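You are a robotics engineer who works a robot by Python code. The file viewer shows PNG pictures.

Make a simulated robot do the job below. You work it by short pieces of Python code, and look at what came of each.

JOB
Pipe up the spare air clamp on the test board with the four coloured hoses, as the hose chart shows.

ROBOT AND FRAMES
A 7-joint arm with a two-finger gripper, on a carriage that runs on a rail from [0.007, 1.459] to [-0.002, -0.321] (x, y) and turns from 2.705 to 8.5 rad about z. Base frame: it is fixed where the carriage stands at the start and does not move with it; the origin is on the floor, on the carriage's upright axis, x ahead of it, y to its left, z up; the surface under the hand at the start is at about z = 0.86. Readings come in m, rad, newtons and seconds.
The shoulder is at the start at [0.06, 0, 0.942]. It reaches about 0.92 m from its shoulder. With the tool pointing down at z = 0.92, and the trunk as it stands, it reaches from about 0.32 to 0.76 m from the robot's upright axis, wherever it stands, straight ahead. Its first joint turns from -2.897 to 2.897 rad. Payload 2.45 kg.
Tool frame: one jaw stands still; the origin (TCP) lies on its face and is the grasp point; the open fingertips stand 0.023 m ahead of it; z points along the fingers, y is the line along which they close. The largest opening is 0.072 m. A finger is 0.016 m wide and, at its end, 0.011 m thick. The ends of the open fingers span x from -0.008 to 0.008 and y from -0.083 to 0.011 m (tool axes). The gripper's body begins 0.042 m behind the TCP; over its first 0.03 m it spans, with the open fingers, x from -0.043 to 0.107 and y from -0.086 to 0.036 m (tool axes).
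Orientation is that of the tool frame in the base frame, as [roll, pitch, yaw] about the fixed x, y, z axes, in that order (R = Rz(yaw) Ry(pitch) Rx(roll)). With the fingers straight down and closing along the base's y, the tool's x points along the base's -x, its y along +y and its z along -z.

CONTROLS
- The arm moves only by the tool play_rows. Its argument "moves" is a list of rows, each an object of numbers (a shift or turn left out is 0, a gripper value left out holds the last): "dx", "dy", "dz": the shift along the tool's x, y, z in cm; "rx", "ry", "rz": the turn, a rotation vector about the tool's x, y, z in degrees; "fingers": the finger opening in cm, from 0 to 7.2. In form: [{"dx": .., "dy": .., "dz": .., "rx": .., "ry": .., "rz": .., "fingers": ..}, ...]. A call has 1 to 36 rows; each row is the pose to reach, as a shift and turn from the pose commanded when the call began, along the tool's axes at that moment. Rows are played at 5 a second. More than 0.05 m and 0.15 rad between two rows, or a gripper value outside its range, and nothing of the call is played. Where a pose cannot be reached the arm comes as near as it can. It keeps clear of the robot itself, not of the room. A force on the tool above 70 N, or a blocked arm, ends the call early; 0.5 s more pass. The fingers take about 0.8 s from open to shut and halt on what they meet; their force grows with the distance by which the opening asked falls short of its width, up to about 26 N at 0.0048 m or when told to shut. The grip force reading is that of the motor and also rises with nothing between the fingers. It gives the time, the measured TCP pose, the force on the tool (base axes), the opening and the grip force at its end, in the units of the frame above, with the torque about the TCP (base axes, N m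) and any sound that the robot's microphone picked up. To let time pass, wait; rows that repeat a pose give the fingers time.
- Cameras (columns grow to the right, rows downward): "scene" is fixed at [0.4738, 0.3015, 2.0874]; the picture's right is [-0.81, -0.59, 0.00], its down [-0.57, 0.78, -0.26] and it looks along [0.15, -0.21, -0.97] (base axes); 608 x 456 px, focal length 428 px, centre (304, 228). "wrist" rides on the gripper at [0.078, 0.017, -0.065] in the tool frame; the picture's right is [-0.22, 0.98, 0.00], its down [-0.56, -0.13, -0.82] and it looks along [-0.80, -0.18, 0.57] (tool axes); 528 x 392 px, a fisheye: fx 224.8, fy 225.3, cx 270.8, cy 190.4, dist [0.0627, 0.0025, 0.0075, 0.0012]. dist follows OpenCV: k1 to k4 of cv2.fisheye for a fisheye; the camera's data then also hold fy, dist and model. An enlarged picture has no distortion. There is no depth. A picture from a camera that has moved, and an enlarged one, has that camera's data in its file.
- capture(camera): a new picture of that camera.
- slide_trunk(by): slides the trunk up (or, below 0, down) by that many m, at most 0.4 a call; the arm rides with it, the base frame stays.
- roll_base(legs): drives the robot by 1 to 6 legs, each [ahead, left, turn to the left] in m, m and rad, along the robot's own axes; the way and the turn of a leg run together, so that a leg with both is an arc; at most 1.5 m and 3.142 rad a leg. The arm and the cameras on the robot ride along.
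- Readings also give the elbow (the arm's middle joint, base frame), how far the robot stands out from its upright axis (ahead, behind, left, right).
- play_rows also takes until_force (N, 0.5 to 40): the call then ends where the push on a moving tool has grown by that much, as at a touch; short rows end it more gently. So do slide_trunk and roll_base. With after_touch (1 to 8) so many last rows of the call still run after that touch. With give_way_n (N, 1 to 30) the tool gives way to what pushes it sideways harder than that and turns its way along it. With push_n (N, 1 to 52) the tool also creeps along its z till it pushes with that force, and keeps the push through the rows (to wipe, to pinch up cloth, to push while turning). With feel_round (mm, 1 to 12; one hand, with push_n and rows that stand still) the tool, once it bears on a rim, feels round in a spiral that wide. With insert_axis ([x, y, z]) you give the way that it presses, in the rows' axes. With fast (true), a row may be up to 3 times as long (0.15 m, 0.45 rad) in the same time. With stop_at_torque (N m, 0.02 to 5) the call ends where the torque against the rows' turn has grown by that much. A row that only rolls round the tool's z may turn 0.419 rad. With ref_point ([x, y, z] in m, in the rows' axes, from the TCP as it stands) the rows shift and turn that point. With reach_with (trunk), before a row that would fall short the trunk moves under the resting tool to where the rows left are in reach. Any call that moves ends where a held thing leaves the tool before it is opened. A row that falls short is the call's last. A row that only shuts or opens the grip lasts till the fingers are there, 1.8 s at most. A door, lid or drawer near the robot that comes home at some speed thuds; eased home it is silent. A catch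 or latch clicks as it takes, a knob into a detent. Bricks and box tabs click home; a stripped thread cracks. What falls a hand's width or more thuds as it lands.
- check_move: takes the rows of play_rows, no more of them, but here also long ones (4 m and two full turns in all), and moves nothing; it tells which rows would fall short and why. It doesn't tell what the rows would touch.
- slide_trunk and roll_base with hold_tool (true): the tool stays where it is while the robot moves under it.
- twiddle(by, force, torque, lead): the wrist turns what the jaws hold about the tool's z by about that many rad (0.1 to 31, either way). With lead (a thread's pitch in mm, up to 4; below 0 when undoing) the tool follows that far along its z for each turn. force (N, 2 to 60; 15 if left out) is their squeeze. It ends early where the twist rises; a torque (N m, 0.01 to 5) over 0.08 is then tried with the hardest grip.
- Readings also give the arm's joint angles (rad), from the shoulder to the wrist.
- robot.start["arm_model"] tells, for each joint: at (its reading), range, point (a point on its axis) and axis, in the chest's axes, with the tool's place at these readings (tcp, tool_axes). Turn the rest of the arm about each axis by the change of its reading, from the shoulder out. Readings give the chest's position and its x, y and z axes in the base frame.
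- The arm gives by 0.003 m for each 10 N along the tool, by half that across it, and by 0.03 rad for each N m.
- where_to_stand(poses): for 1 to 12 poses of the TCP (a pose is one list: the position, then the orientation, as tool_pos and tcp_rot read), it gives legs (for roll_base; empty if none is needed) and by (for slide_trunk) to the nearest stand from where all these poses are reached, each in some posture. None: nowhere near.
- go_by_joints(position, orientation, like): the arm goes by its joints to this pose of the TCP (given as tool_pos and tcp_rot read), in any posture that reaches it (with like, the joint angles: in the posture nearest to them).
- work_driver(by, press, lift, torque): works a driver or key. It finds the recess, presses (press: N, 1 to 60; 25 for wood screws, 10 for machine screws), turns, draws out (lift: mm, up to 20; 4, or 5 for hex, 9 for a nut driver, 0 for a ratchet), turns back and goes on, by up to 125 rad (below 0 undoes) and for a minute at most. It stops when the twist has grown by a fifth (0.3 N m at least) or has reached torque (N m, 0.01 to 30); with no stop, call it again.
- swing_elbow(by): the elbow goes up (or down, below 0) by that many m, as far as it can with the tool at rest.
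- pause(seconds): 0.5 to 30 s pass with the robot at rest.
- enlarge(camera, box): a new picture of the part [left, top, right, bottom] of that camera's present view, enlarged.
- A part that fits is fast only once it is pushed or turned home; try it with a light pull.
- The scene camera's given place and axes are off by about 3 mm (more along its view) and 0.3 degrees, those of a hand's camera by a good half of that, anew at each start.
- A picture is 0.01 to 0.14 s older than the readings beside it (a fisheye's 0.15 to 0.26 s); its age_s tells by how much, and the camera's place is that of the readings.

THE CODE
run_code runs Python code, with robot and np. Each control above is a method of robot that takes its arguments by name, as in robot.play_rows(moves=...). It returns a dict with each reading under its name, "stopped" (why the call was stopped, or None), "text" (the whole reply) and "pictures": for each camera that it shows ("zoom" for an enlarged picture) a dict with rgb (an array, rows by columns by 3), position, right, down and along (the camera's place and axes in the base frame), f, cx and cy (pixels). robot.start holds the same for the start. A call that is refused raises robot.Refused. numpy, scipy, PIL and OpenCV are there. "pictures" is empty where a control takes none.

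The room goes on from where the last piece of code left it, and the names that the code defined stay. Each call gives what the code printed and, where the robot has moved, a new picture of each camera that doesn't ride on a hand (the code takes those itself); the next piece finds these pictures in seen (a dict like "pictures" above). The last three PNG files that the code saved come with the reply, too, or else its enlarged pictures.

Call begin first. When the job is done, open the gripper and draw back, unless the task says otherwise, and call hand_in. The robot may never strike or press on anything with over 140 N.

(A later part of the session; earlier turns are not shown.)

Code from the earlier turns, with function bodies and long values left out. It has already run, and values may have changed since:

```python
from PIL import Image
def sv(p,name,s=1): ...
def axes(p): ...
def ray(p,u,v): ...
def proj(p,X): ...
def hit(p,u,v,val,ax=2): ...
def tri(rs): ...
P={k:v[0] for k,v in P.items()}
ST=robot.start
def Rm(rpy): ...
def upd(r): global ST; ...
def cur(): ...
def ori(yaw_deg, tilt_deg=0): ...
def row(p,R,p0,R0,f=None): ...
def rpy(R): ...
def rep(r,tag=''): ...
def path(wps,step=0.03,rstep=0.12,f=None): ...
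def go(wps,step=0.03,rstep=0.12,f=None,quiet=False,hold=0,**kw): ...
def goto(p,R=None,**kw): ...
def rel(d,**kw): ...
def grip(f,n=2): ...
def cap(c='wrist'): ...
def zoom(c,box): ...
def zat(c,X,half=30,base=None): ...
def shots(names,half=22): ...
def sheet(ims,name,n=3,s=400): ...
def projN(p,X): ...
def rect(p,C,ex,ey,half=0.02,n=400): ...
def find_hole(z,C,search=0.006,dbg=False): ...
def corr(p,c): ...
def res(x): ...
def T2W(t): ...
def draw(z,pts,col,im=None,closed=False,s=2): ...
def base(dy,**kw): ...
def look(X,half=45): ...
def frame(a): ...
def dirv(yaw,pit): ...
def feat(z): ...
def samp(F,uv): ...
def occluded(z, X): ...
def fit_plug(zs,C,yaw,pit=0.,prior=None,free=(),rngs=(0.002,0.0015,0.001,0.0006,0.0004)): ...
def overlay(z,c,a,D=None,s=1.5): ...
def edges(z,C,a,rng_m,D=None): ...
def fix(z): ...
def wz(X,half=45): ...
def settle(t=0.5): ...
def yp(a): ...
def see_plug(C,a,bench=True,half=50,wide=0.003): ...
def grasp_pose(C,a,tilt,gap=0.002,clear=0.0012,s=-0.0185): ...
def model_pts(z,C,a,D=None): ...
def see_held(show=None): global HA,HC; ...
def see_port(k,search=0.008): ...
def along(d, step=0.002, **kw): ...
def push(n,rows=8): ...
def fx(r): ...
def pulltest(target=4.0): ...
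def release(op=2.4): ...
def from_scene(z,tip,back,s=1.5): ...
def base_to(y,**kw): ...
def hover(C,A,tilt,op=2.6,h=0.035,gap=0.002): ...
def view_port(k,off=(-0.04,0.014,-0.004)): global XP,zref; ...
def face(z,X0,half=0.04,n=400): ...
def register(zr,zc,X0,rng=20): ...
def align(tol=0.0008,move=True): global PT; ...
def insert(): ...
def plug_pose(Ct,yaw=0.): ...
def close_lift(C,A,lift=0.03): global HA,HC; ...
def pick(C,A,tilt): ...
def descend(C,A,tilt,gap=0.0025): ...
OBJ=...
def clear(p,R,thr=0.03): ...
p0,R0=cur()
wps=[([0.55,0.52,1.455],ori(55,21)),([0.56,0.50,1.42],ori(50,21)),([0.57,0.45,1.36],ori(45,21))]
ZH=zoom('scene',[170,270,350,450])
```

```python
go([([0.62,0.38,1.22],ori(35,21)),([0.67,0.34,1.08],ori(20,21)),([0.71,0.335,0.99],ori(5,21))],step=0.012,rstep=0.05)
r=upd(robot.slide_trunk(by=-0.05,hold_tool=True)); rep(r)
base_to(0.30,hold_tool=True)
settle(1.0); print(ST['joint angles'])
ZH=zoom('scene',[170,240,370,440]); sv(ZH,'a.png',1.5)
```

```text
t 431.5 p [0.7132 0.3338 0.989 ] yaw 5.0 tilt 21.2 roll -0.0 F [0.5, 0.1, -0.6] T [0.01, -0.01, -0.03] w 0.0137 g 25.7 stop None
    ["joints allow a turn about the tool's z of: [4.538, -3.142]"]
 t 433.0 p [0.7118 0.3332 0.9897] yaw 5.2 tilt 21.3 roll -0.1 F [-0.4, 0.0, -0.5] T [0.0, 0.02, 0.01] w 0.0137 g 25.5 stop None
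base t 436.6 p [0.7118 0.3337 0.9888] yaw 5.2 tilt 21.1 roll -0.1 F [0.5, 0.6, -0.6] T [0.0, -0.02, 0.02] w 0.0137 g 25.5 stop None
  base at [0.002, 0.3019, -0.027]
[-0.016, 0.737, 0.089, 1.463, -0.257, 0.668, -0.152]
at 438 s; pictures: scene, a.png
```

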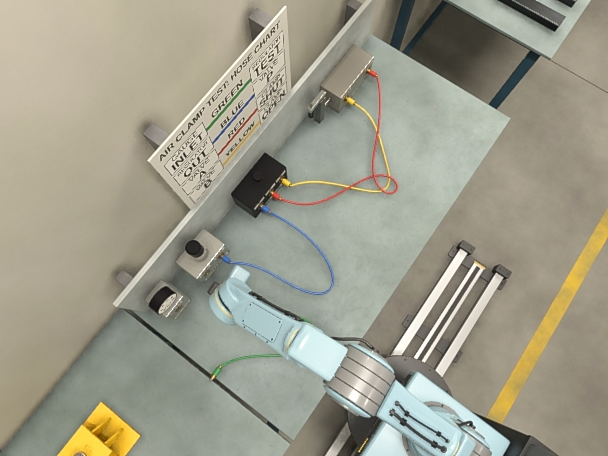

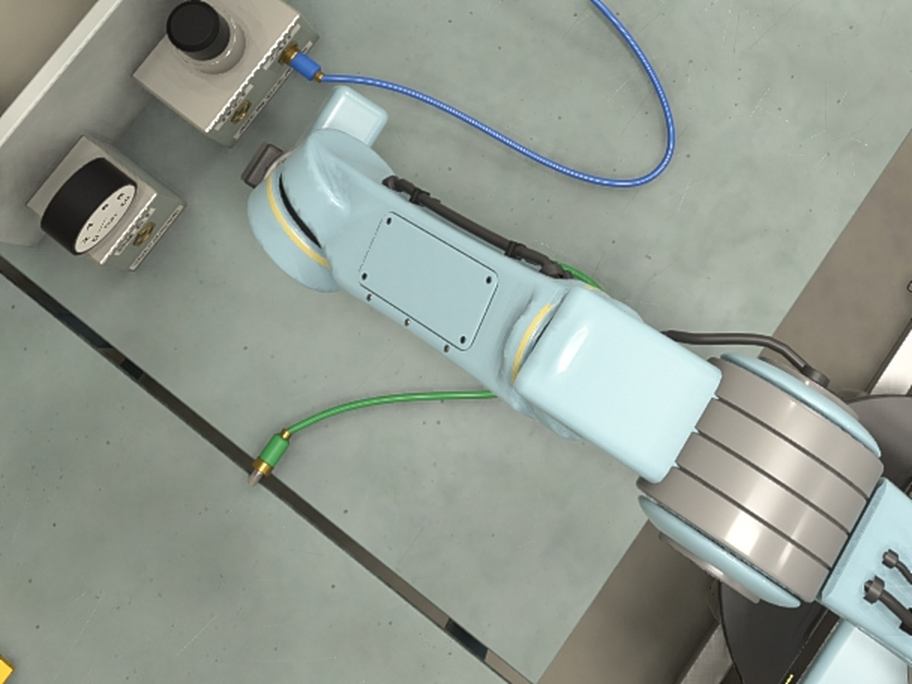

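```python
goto([0.715,0.34,0.95],ori(0,21),step=0.012)
i1,i2=view_port('TEST',off=(-0.04,0.015,-0.004)); sheet([i1,i2,cap()],'a.png',3,500)
OBJ['plugOUT']=([0.755,0.248,0.907],[0.797,0.264,0.924])
print(clear(*plug_pose(P['TEST']+[0.003,0,0])))
ok,vis=align(); Image.fromarray(vis).resize((1200,600)).save('b.png'); print(ok)
```

```text
t 438.8 p [0.7148 0.3408 0.9515] yaw -0.2 tilt 21.3 roll 0.0 F [0.3, -0.7, -0.9] T [0.01, 0.01, 0.01] w 0.0137 g 25.1 stop None
    ["joints allow a turn about the tool's z of: [4.189, -3.491]"]
held [-0.0162 -0.006   0.0231] lean 19.4 side -0.2 {'n': 74, 'inl': 0.8108108108108109, 'med': 0.06607680389222477}
 t 439.9 p [0.733  0.3382 0.9282] yaw 0.3 tilt 19.1 roll -0.0 F [-0.1, -1.3, -0.1] T [0.02, 0.03, 0.01] w 0.0137 g 25.6 stop None
    ['mean force: [-0.25, 0.07, -0.53]', "joints allow a turn about the tool's z of: [4.189, -3.491]"]
held [-0.0175 -0.0064  0.0244] lean 19.7 side 0.1 {'n': 76, 'inl': 0.8552631578947368, 'med': 0.07961413141548866}
port TEST [0.797  0.3164 0.9162] score 71.0
[('fixed finger', 'reg', 5.3), ('moving finger', 'reg', 5.4), ('moving finger', 'plugOUT', 19.6), ('palm', 'knob', 29.2), ('motor', 'knob', 11.4), ('wrist', 'knob', 24.9)]
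  shift [ 0.      0.     -0.0006] ncc 0.70 plug-port [-0.0189 -0.0005  0.0005] axis [ 1.      0.0048 -0.0013]
True
at 442 s; pictures: scene, a.png, b.png
```

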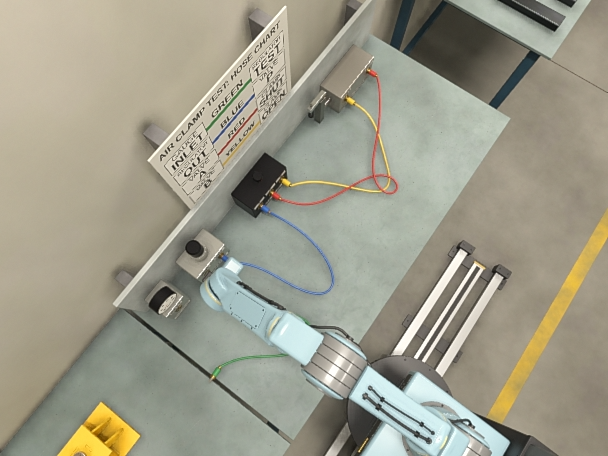

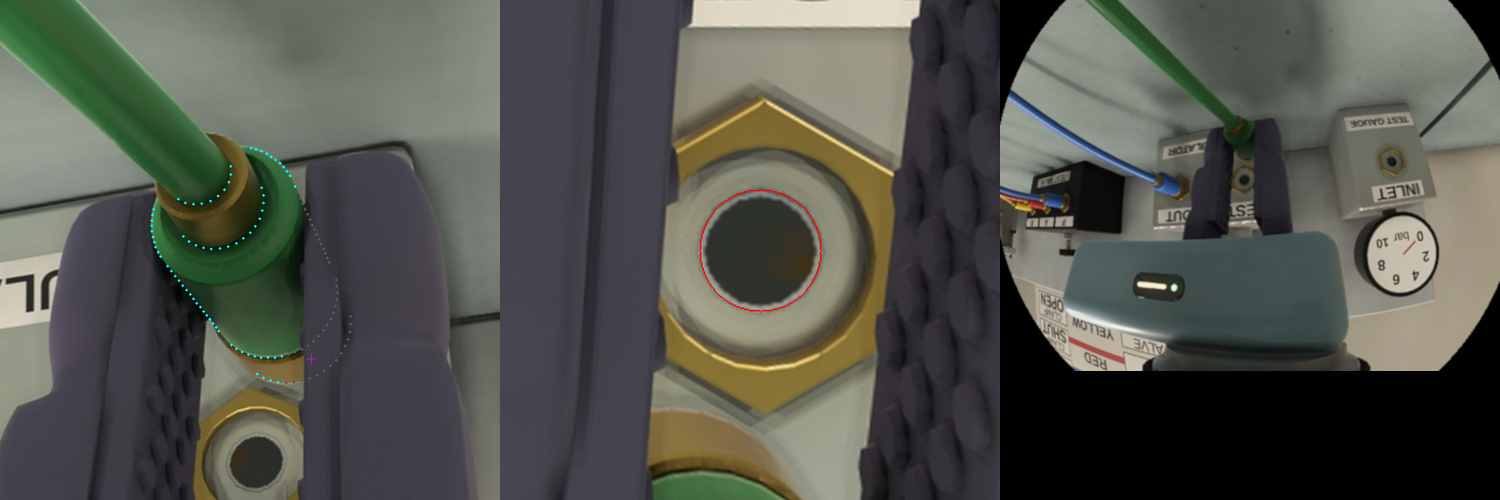

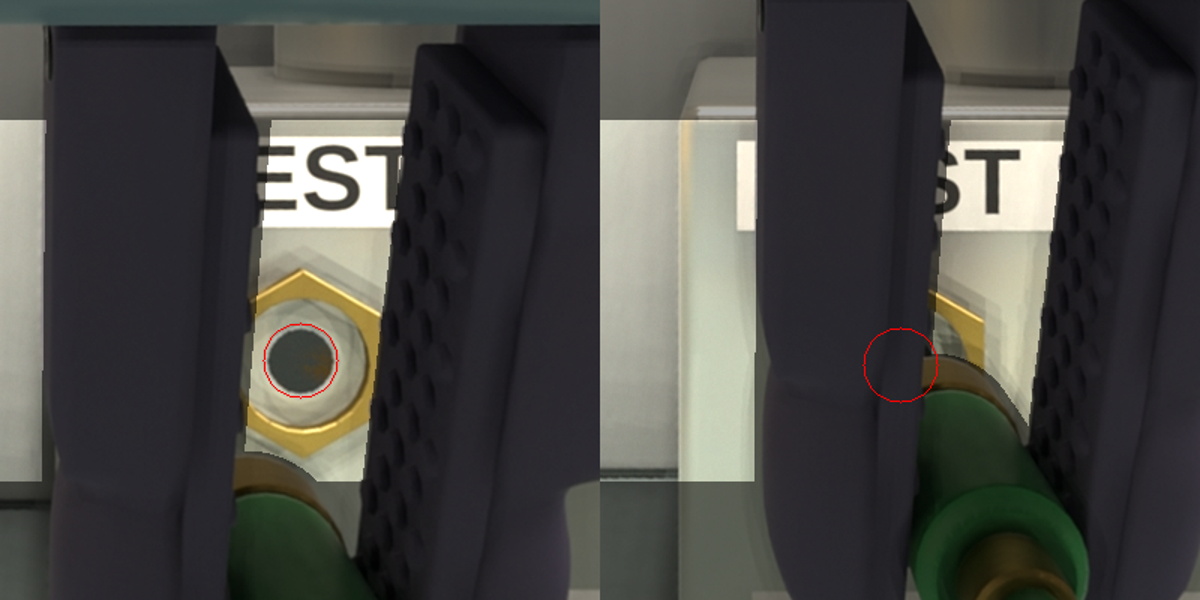

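```python
ok=insert(); Image.fromarray(see_held()).save('a.png'); print(ok)
if ok:
    release(2.2)
    settle(); z=wz(P['TEST']+[-0.02,-0.02,0],80); sv(z,'b.png',1.3)
    ZG2=zoom('scene',[185,335,255,405]); sv(ZG2,'c.png',1.5)
```

```text
along t 444.6 p [0.7686 0.3213 0.9315] yaw 0.0 tilt 19.7 roll -0.2 F [3.5, -0.9, -0.3] T [-0.02, -0.04, 0.04] w 0.0137 g 25.8 stop stopped in row 9: the force on the tool changed by as much as was asked; the commanded pose now lies on the row's line, as far along as the tool got
    ["joints allow a turn about the tool's z of: [4.014, -3.316]", "stopped in row 9: the force on the tool changed by as much as was asked; the commanded pose now lies on the row's line, as far along as the tool got"]
    collar-port [-0.0038 -0.0016 -0.0011]
push t 445.6 p [0.7699 0.3219 0.9318] yaw -0.0 tilt 19.4 roll 0.0 F [-10.7, -1.9, -0.6] T [-0.03, 0.15, -0.11] w 0.0137 g 25.7 stop None
    ['mean force: [-6.49, -1.24, -0.47]', "joints allow a turn about the tool's z of: [4.014, -3.316]"]
    collar-port [-0.0026 -0.0009 -0.001 ]
push t 447.4 p [0.777  0.3215 0.9329] yaw -0.3 tilt 19.0 roll -0.1 F [-17.9, -2.1, 0.1] T [-0.03, 0.2, -0.17] w 0.0137 g 26.3 stop None
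    ['mean force: [-14.48, -1.34, 0.31]', "joints allow a turn about the tool's z of: [4.014, -3.142]", 'heard: snap']
    collar-port [ 0.0044 -0.0015 -0.    ]
snap True
  back 2.5 mm F [-9.51 -1.7  -0.31] collar [ 0.0044 -0.0013 -0.0001] [] None
  back 2.3 mm F [-2.29 -1.62 -0.03] collar [ 0.0044 -0.0012 -0.0001] [] None
  back 1.1 mm F [ 1.86 -1.55 -1.8 ] collar [ 0.0043 -0.0013 -0.0001] [] None
  back 0.6 mm F [ 1.75 -1.67 -2.01] collar [ 0.0044 -0.0013 -0.    ] [] None
  back 0.6 mm F [ 2.1  -1.86 -1.78] collar [ 0.0044 -0.0013 -0.    ] [] None
  back 0.6 mm F [ 1.67 -1.85 -0.01] collar [ 0.0044 -0.0013 -0.0001] [] None
  back 0.6 mm F [ 5.68 -2.11 -1.05] collar [ 0.0044 -0.0013 -0.0001] [] None
pull [ 5.68 -2.11 -1.05] collar [ 0.0044 -0.0013 -0.0001]
held [-0.0173 -0.0064  0.0243] lean 20.1 side -0.1 {'n': 76, 'inl': 0.9473684210526315, 'med': 0.058809152472166025}
True
grip t 455.2 p [0.775  0.323  0.9314] yaw 0.1 tilt 19.7 roll -0.0 F [-0.4, 0.1, 0.1] T [-0.02, 0.0, 0.01] w 0.0214 g 0.1 stop None
    ['mean force: [-0.1, -0.62, -0.45]', "joints allow a turn about the tool's z of: [4.014, -3.316]"]
 t 457.1 p [0.7526 0.326  0.9955] yaw 0.0 tilt 19.7 roll -0.1 F [-0.3, 0.1, -0.6] T [0.02, -0.01, 0.0] w 0.0214 g 0.1 stop None
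    ["joints allow a turn about the tool's z of: [4.189, -3.316]"]
at 458 s; pictures: scene, a.png, b.png, c.png
```

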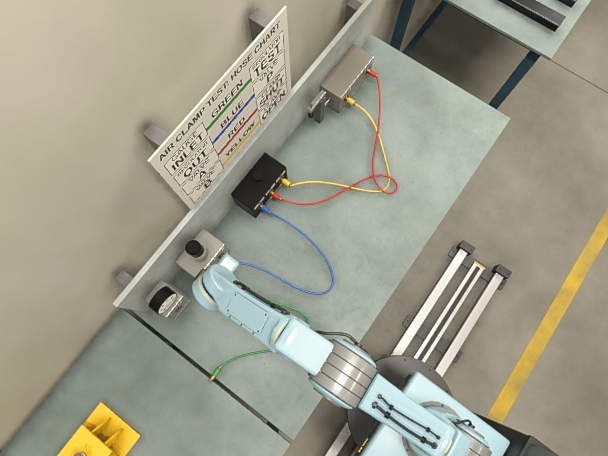

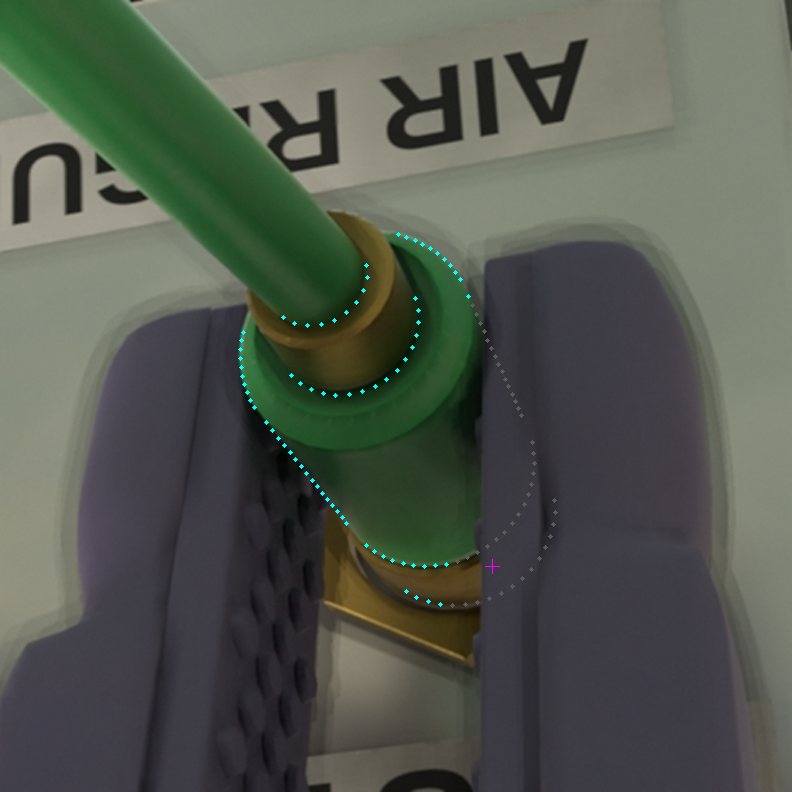

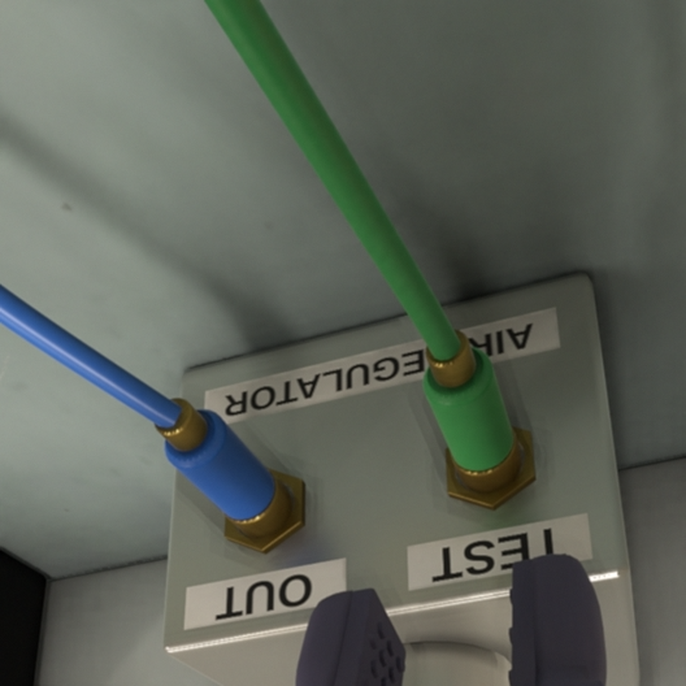

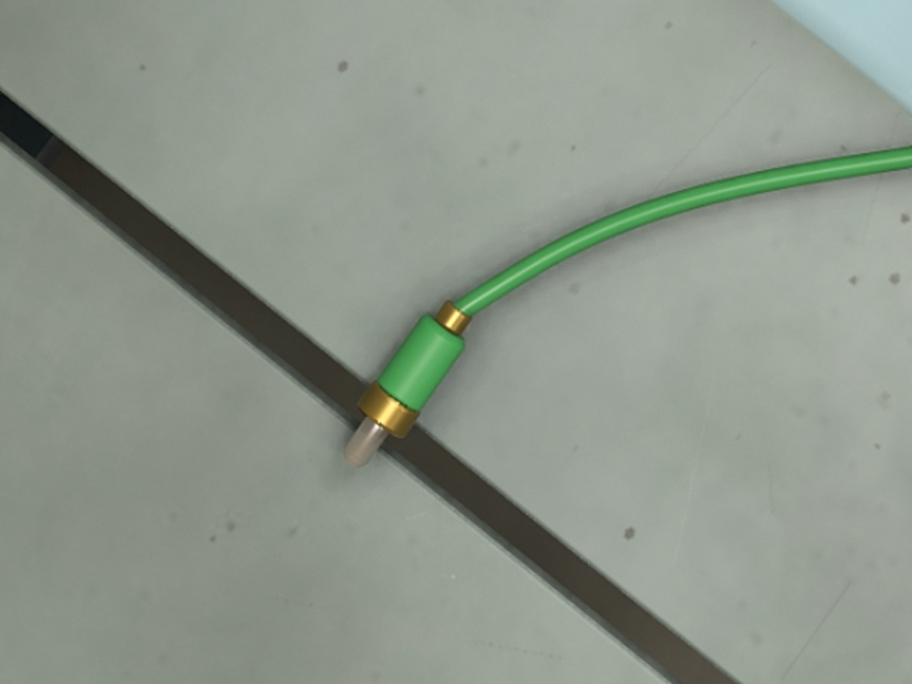

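```python
C,A=from_scene(ZG2,(352,466),(458,308))
goto([0.68,0.36,1.02],ori(15,21),quiet=True); base_to(0.43)
C,A,im=hover(C,A,23); Image.fromarray(im).save('b.png')
ok=pick(C,A,23)
```

```text
scene plug [0.6182 0.5305 0.8685] yaw 93.0 len 0.0495
base t 460.1 p [0.6795 0.4882 1.0211] yaw 15.1 tilt 21.0 roll 0.0 F [0.8, 0.2, -0.5] T [-0.01, -0.01, 0.0] w 0.0214 g 0.0 stop None
  base at [-0.0005, 0.4295, -0.023]
 t 463.8 p [0.6095 0.5045 0.9221] yaw 92.9 tilt 23.4 roll -0.2 F [0.1, 0.2, -0.4] T [0.01, 0.02, 0.03] w 0.0258 g 0.0 stop None
    ["joints allow a turn about the tool's z of: [6.283, -1.745]"]
plug [0.6199 0.5295 0.867 ] yaw 91.3 pitch 1.5 | tool [-0.0005 -0.0115  0.0605] [-0.9273 -0.028   0.3732] {'n': 117, 'inl': 0.9316239316239316, 'med': 0.05020693777816436}
plug [0.62   0.529  0.8701] yaw 91.1 pitch 1.5 | tool [-0.0106 -0.0095  0.0426] [-0.9321 -0.005   0.3622] {'n': 100, 'inl': 0.9, 'med': 0.055359337776786664}
 t 468.1 p [0.6107 0.5035 0.8845] yaw 91.4 tilt 22.7 roll 0.0 F [0.5, -0.4, 0.4] T [0.03, 0.0, 0.0] w 0.0258 g 0.1 stop stopped in row 9: the force on the tool changed by as much as was asked; the commanded pose now lies on the row's line, as far along as the tool got
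    ["joints allow a turn about the tool's z of: [6.283, -1.745]", "stopped in row 9: the force on the tool changed by as much as was asked; the commanded pose now lies on the row's line, as far along as the tool got"]
plug [0.6199 0.5298 0.8688] yaw 90.5 pitch 1.7 | tool [-0.0192 -0.0085  0.0258] [-0.9334 -0.016   0.3585] {'n': 76, 'inl': 0.9078947368421053, 'med': 0.06178124386985053}
tcp above bench by the plug fit 0.0242
along 0.0206 shift 0.0014
grip t 470.3 p [0.6115 0.5031 0.8862] yaw 91.4 tilt 22.7 roll 0.0 F [0.0, 1.1, -0.7] T [0.02, -0.02, 0.01] w 0.0173 g 0.1 stop None
    ['mean force: [-0.09, -0.18, 0.08]', "joints allow a turn about the tool's z of: [6.283, -1.745]"]
grip t 471.5 p [0.6115 0.5031 0.8863] yaw 91.4 tilt 22.7 roll 0.0 F [-0.1, 0.3, -0.3] T [0.0, -0.04, -0.01] w 0.0136 g 26.0 stop None
    ['mean force: [0.09, -0.03, 0.3]', "joints allow a turn about the tool's z of: [6.283, -1.745]"]
 t 472.8 p [0.6119 0.5049 0.9145] yaw 91.4 tilt 22.7 roll 0.0 F [0.5, -0.4, -0.3] T [-0.03, -0.02, 0.0] w 0.0136 g 26.2 stop None
    ["joints allow a turn about the tool's z of: [6.283, -1.745]"]
held [-0.0183 -0.0067  0.0267] lean 21.0 side -0.3 {'n': 74, 'inl': 0.8648648648648649, 'med': 0.045747734439246006}
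at 473 s; pictures: scene, b.png, a.png
```

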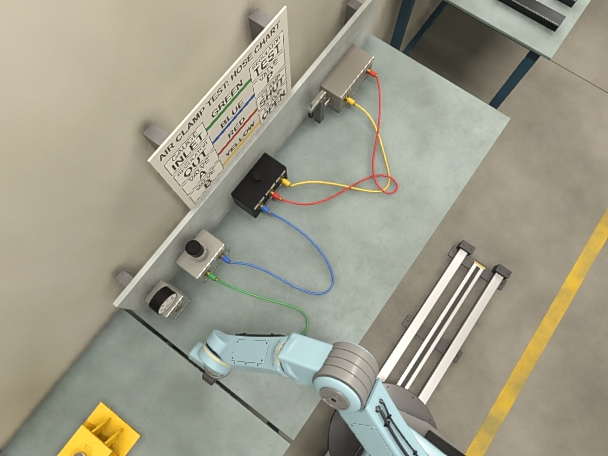

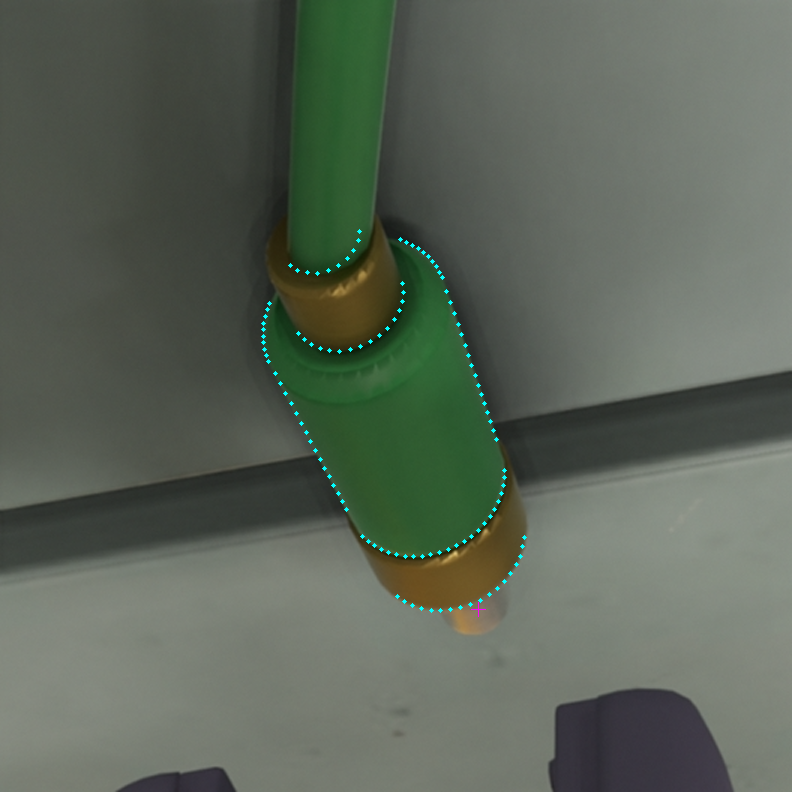

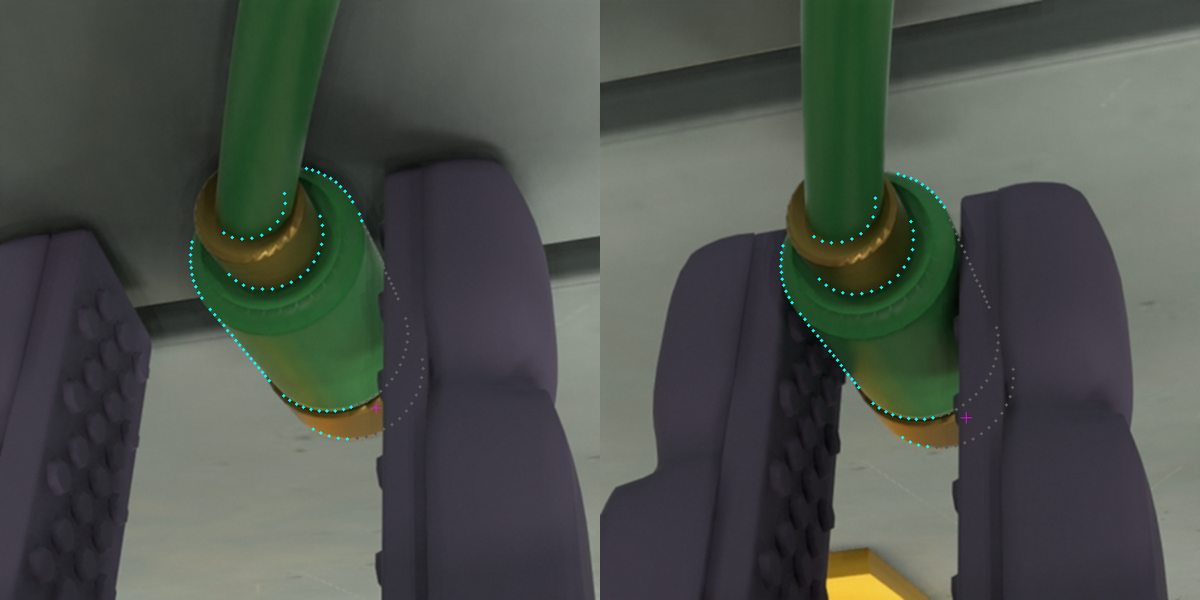

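```python
go([([0.64,0.49,0.95],ori(60,22)),([0.69,0.46,0.945],ori(10,22))],step=0.015,rstep=0.08)
i1,i2=view_port('INLET',off=(-0.04,0.014,-0.004)); sheet([i1,i2,cap()],'a.png',3,500)
print(clear(*plug_pose(P['INLET']+[0.004,0,0])))
ok,vis=align(); Image.fromarray(vis).resize((1200,600)).save('b.png'); print(ok)
```

```text
t 477.4 p [0.6894 0.4575 0.9461] yaw 10.0 tilt 22.1 roll 0.1 F [0.4, 0.2, -1.1] T [-0.01, 0.02, 0.02] w 0.0136 g 25.4 stop None
    ["joints allow a turn about the tool's z of: [4.363, -3.491]"]
held [-0.0183 -0.0065  0.0268] lean 21.0 side 0.3 {'n': 71, 'inl': 0.9014084507042254, 'med': 0.032864251780872045}
 t 478.5 p [0.7303 0.4567 0.9301] yaw -0.3 tilt 21.0 roll -0.4 F [-0.1, 0.2, -0.9] T [0.02, 0.02, 0.02] w 0.0136 g 26.1 stop None
    ['mean force: [0.36, 0.09, 0.08]', "joints allow a turn about the tool's z of: [4.189, -3.491]"]
held [-0.0181 -0.0066  0.0266] lean 21.2 side -0.2 {'n': 72, 'inl': 0.8611111111111112, 'med': 0.08834403620237685}
port INLET [0.797  0.4367 0.9172] score 62.1
[('fixed finger', 'gauge', 5.7), ('fixed finger', 'dial', 27.7), ('moving finger', 'gauge', 5.6), ('moving finger', 'dial', 27.6), ('palm', 'dial', 25.1), ('motor', 'dial', 7.6), ('wrist', 'dial', 22.4)]
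  shift [ 0.     -0.001  -0.0006] ncc 0.61 plug-port [-0.0189  0.0028 -0.0004] axis [ 1.     -0.0049 -0.0064]
  shift [ 0.     -0.0014 -0.0012] ncc 0.63 plug-port [-0.0203  0.0004 -0.0003] axis [ 1.     -0.0049 -0.0064]
True
at 482 s; pictures: scene, a.png, b.png
```

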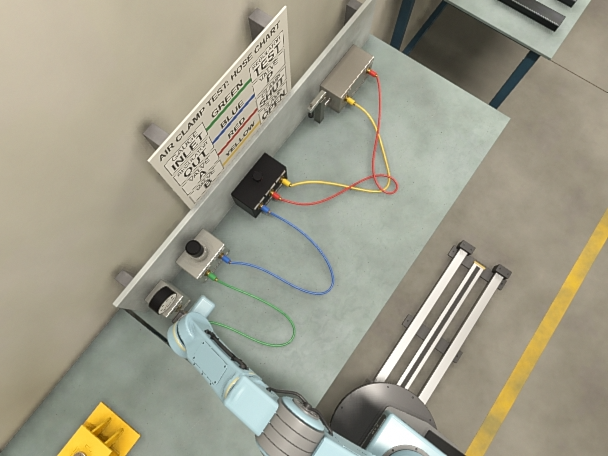

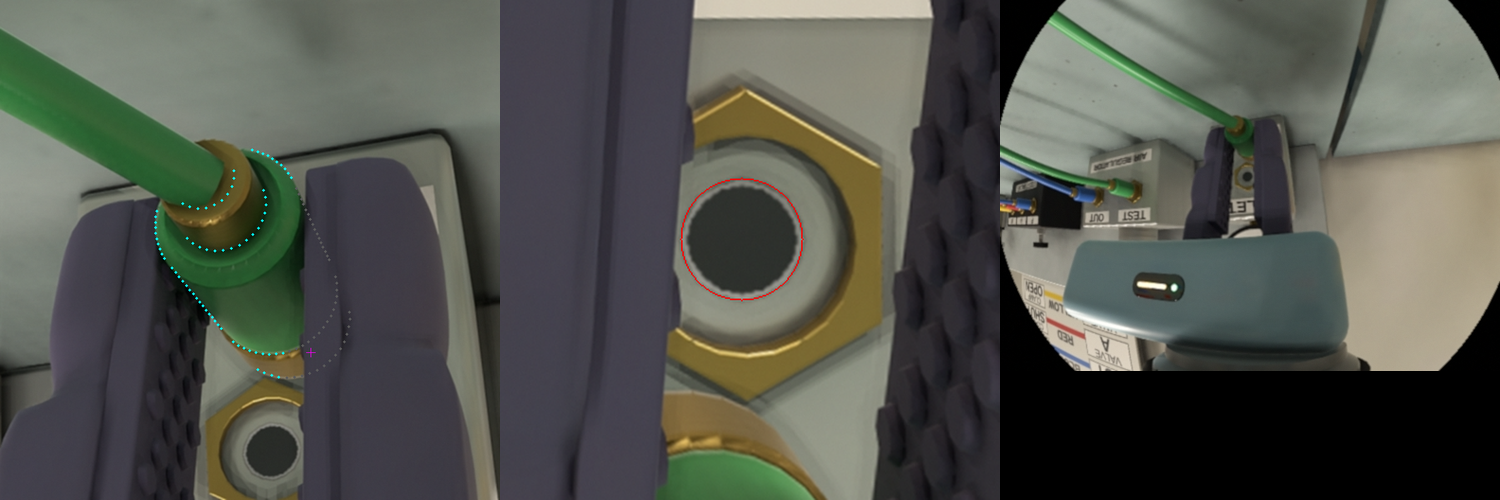

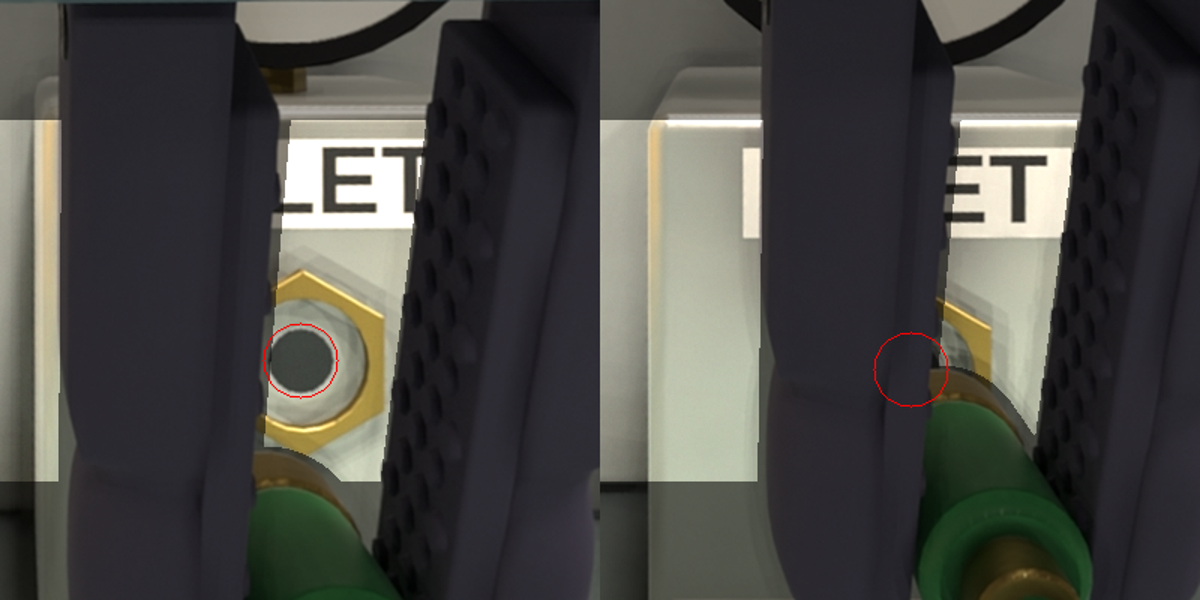

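```python
ok=insert(); Image.fromarray(see_held()).save('a.png'); print(ok)
if ok:
    release(2.2)
    rel([-0.03,-0.03,0.0],step=0.015)
    settle(); z=wz(P['INLET']+[-0.02,-0.03,0],100); sv(z,'b.png',1.5)
```

```text
along t 484.4 p [0.7677 0.4422 0.9343] yaw -0.2 tilt 20.9 roll 0.1 F [2.7, -0.3, 0.1] T [-0.03, -0.04, -0.05] w 0.0136 g 26.4 stop stopped in row 9: the force on the tool changed by as much as was asked; the commanded pose now lies on the row's line, as far along as the tool got
    ["joints allow a turn about the tool's z of: [4.014, -3.316]", "stopped in row 9: the force on the tool changed by as much as was asked; the commanded pose now lies on the row's line, as far along as the tool got"]
    collar-port [-0.003   0.0003 -0.0001]
push t 485.5 p [0.7689 0.4418 0.9342] yaw -0.2 tilt 20.4 roll 0.1 F [-11.3, -0.6, -2.6] T [-0.03, 0.32, -0.1] w 0.0136 g 26.1 stop None
    ['mean force: [-6.71, -1.12, -1.66]', "joints allow a turn about the tool's z of: [4.014, -3.316]"]
    collar-port [-0.0019 -0.0001 -0.0004]
push t 487.3 p [0.7754 0.4423 0.9346] yaw -0.3 tilt 20.2 roll 0.0 F [-21.0, -0.5, -0.1] T [0.02, 0.31, -0.16] w 0.0136 g 25.7 stop None
    ['mean force: [-15.09, -1.1, -1.6]', "joints allow a turn about the tool's z of: [4.014, -3.142]", 'heard: snap']
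    collar-port [ 0.0045  0.0003 -0.0001]
snap True
  back 2.5 mm F [-13.08  -0.32  -1.6 ] collar [ 0.0045  0.0003 -0.    ] [] None
  back 2.5 mm F [-3.3  -0.11 -3.81] collar [ 0.0044  0.0003 -0.0001] [] None
  back 1.3 mm F [ 0.33 -0.66 -2.34] collar [ 0.0045  0.0002 -0.0002] [] None
  back 0.7 mm F [ 1.18 -1.57 -4.29] collar [ 0.0044  0.0003 -0.0002] [] None
  back 0.6 mm F [ 4.15 -1.78 -5.01] collar [ 0.0044  0.0003 -0.0002] [] None
pull [ 4.15 -1.78 -5.01] collar [ 0.0044  0.0003 -0.0002]
held [-0.0176 -0.0065  0.0268] lean 23.1 side -0.4 {'n': 70, 'inl': 0.8857142857142857, 'med': 0.05969612545772966}
True
grip t 493.7 p [0.7751 0.4426 0.9342] yaw 0.1 tilt 21.1 roll 0.1 F [0.6, 1.5, 0.9] T [-0.02, -0.02, 0.02] w 0.0215 g 0.1 stop None
    ['mean force: [0.24, 0.08, -0.24]', "joints allow a turn about the tool's z of: [4.014, -3.316]"]
 t 495.6 p [0.753  0.4461 0.9986] yaw 0.0 tilt 21.1 roll -0.0 F [0.0, -0.3, 0.0] T [0.0, -0.04, 0.0] w 0.0215 g 0.1 stop None
    ["joints allow a turn about the tool's z of: [4.189, -3.142]"]
 t 496.5 p [0.7236 0.4155 0.9972] yaw -0.0 tilt 21.1 roll 0.1 F [-0.1, -0.1, 0.1] T [0.03, -0.01, 0.0] w 0.0215 g 0.0 stop None
    ["joints allow a turn about the tool's z of: [4.363, -3.316]"]
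at 497 s; pictures: scene, a.png, b.png
```

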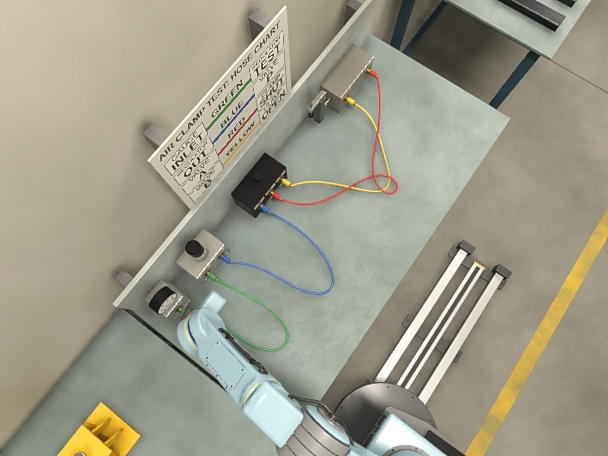

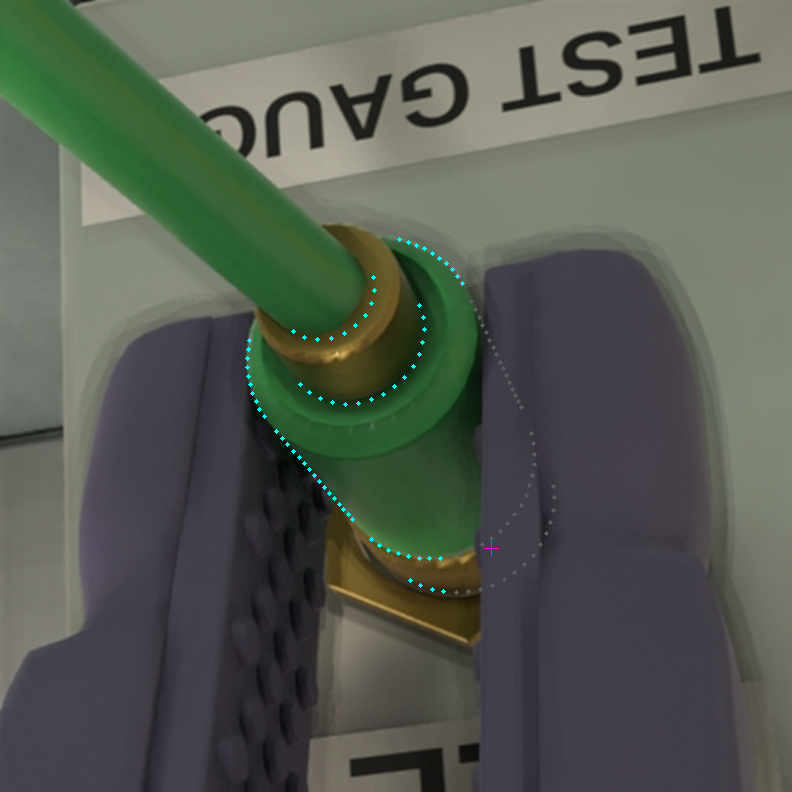

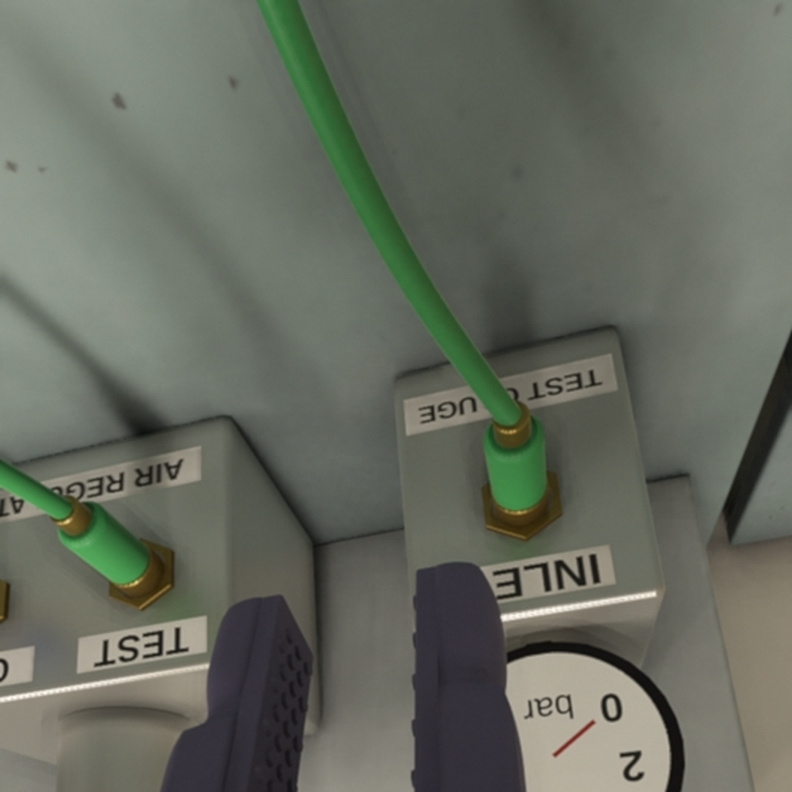

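```python
go([([0.62,0.42,1.10],ori(0,20)),([0.47,0.43,1.20],ori(0,10))],f=7.2)
base_to(0.62); settle(3.0)
zs=[zat('scene',[0.78,y,0.92],h) for y,h in ((0.435,22),(0.285,24),(0.026,28),(-0.415,32))]
sheet(zs,'a.png',2,750)
sv(zoom('scene',[130,20,430,370]),'b.png',2)
w=cap(); z=wz([0.9,0.15,1.2],70); Image.fromarray(z['rgb'][::-1,::-1]).resize((900,900),Image.LANCZOS).save('c.png')
rep(ST)
```

```text
t 499.8 p [0.4676 0.4305 1.1976] yaw 0.4 tilt 10.2 roll 0.0 F [1.0, 0.9, 0.2] T [-0.04, 0.0, -0.01] w 0.0714 g 0.0 stop None
    ["joints allow a turn about the tool's z of: [3.316, -2.618]"]
base t 501.5 p [0.4698 0.6119 1.1983] yaw 0.0 tilt 10.1 roll 0.1 F [-0.2, -0.2, 0.2] T [0.02, -0.02, 0.03] w 0.0714 g 0.0 stop None
  base at [0.002, 0.6131, -0.029]
 t 504.5 p [0.469  0.6135 1.1973] yaw 0.0 tilt 10.1 roll 0.1 F [0.5, 0.5, -0.5] T [0.01, 0.02, -0.01] w 0.0714 g 0.0 stop None
    ['mean force: [-0.07, 0.09, -0.04]']
at 505 s; pictures: scene, a.png, b.png, c.png
```

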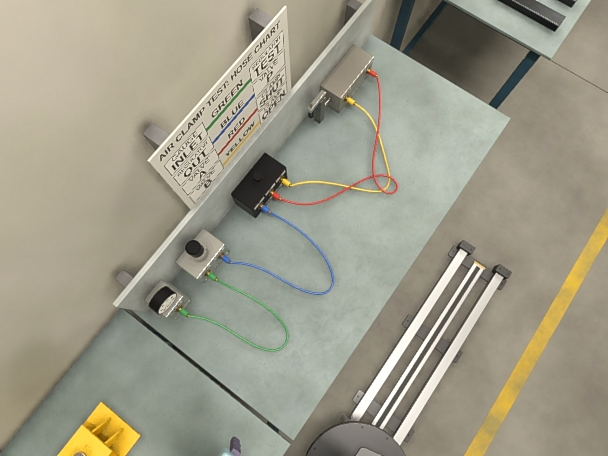

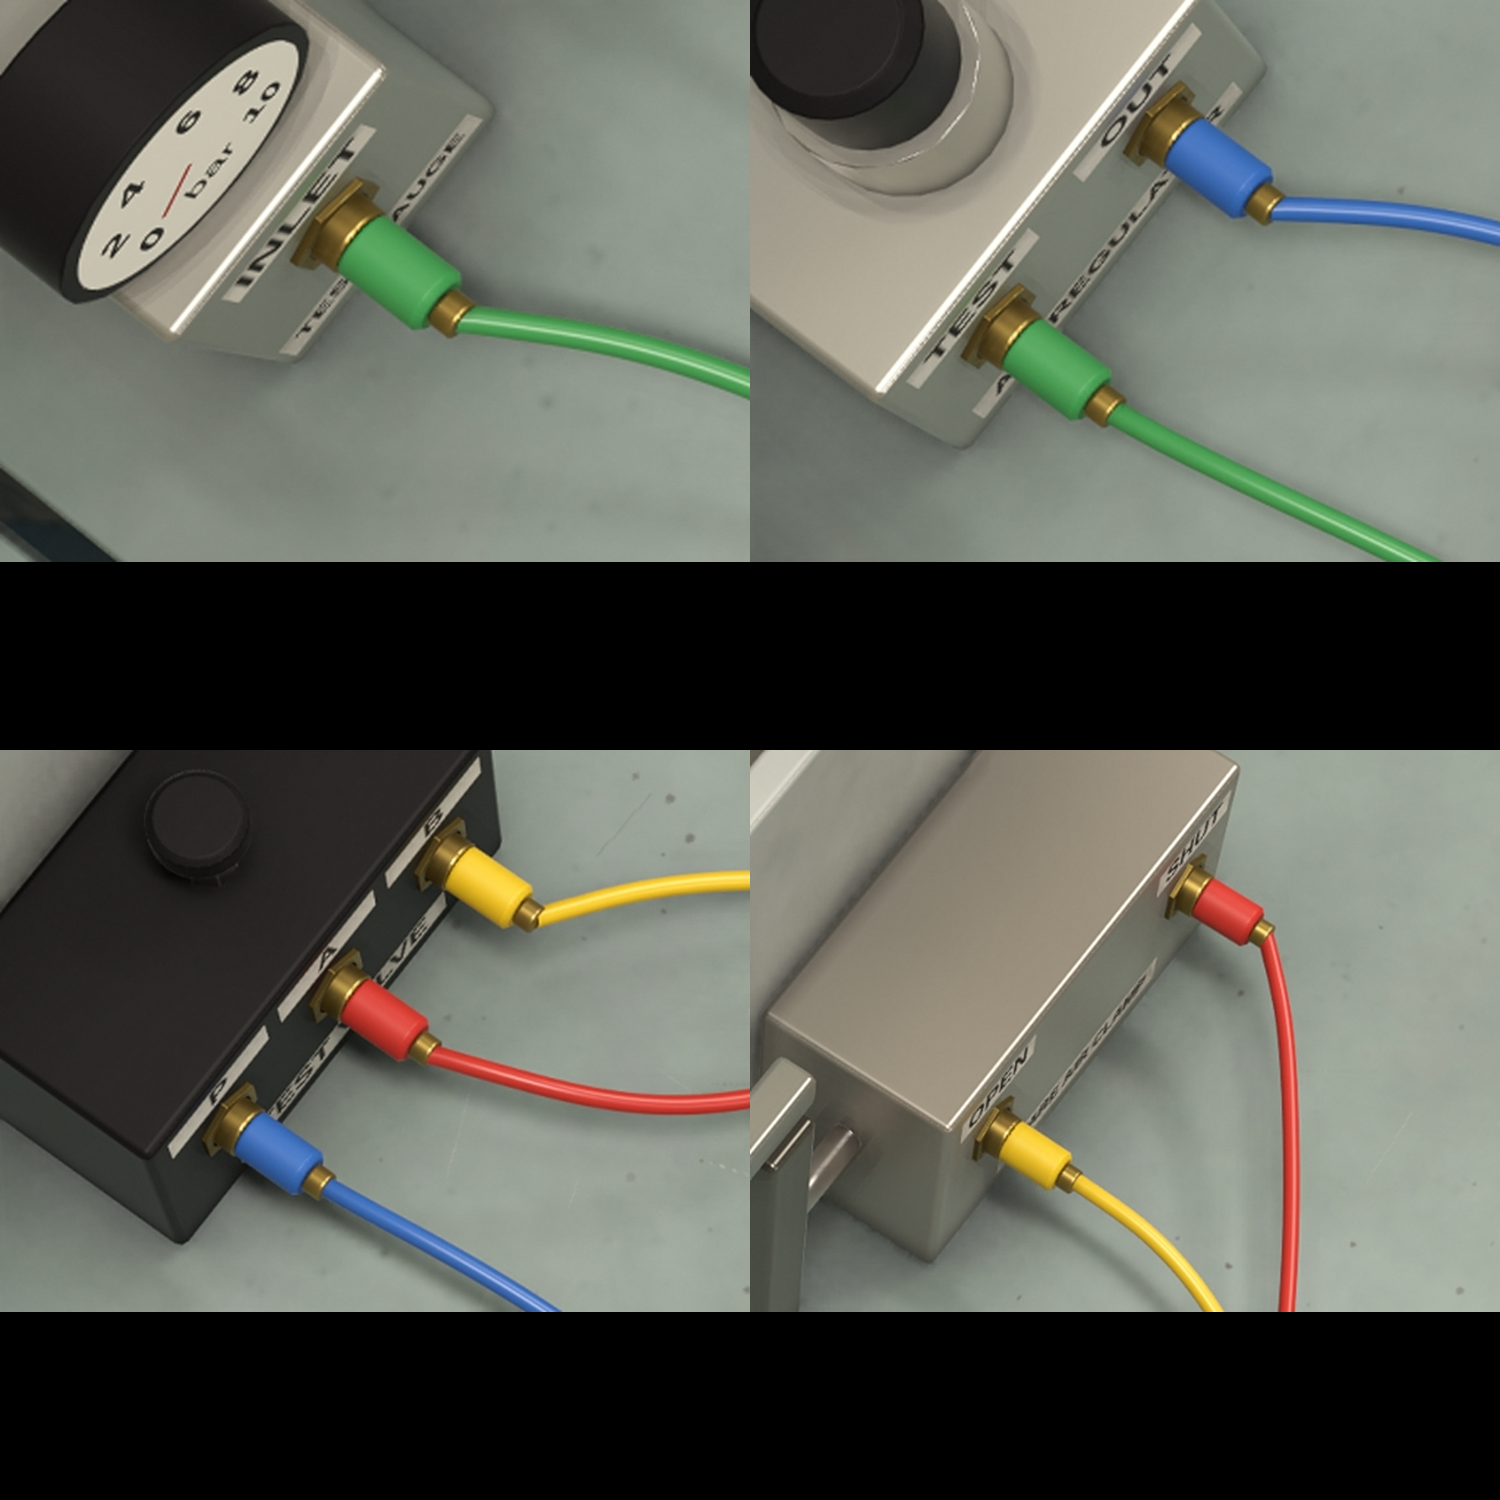

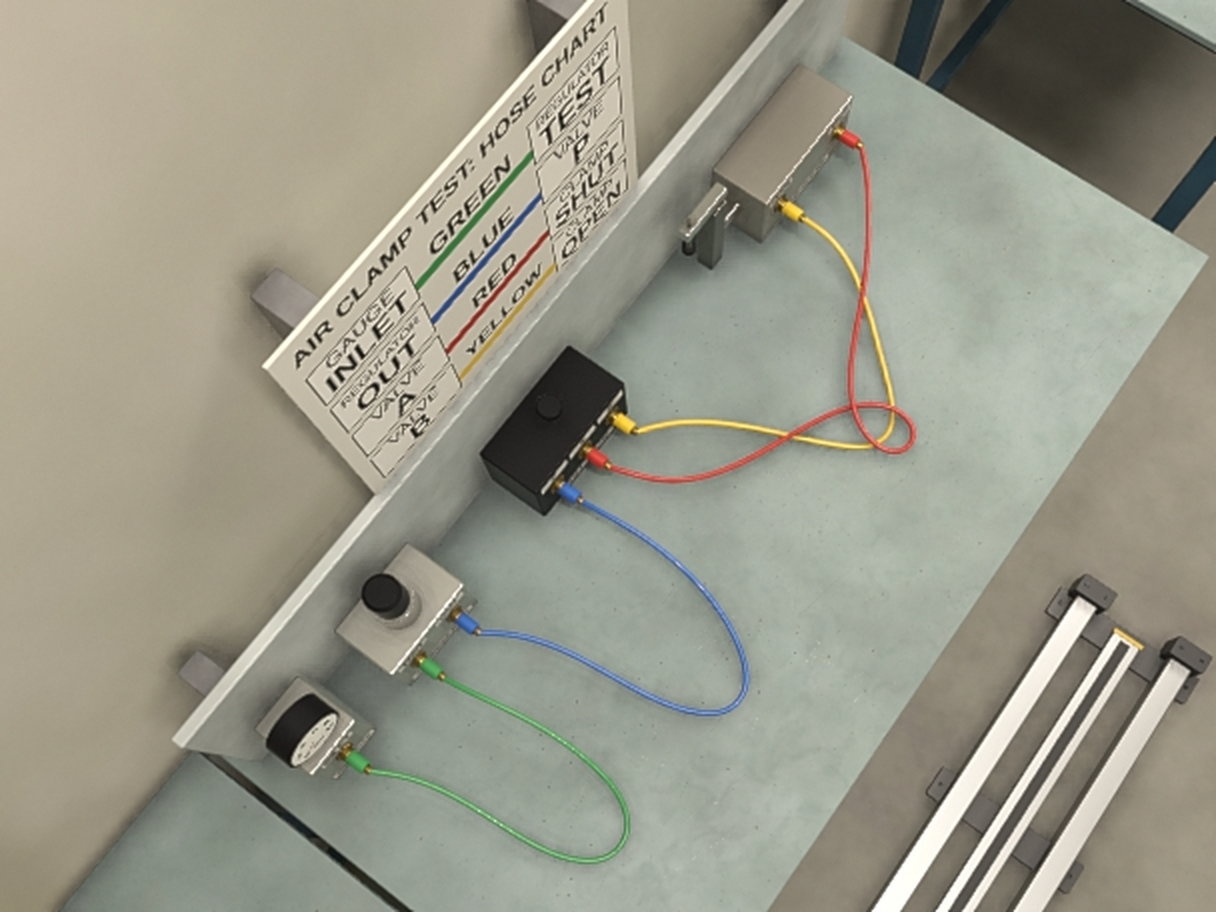

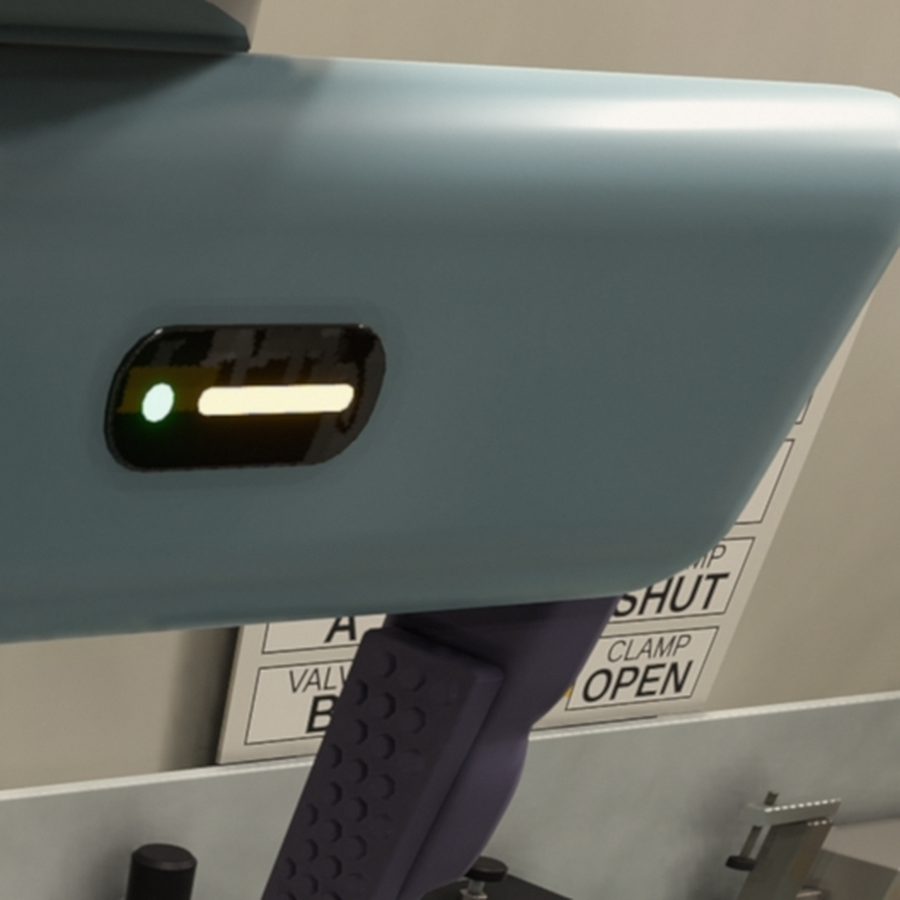

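Request:
hand_in()

```text
Handed in.
```

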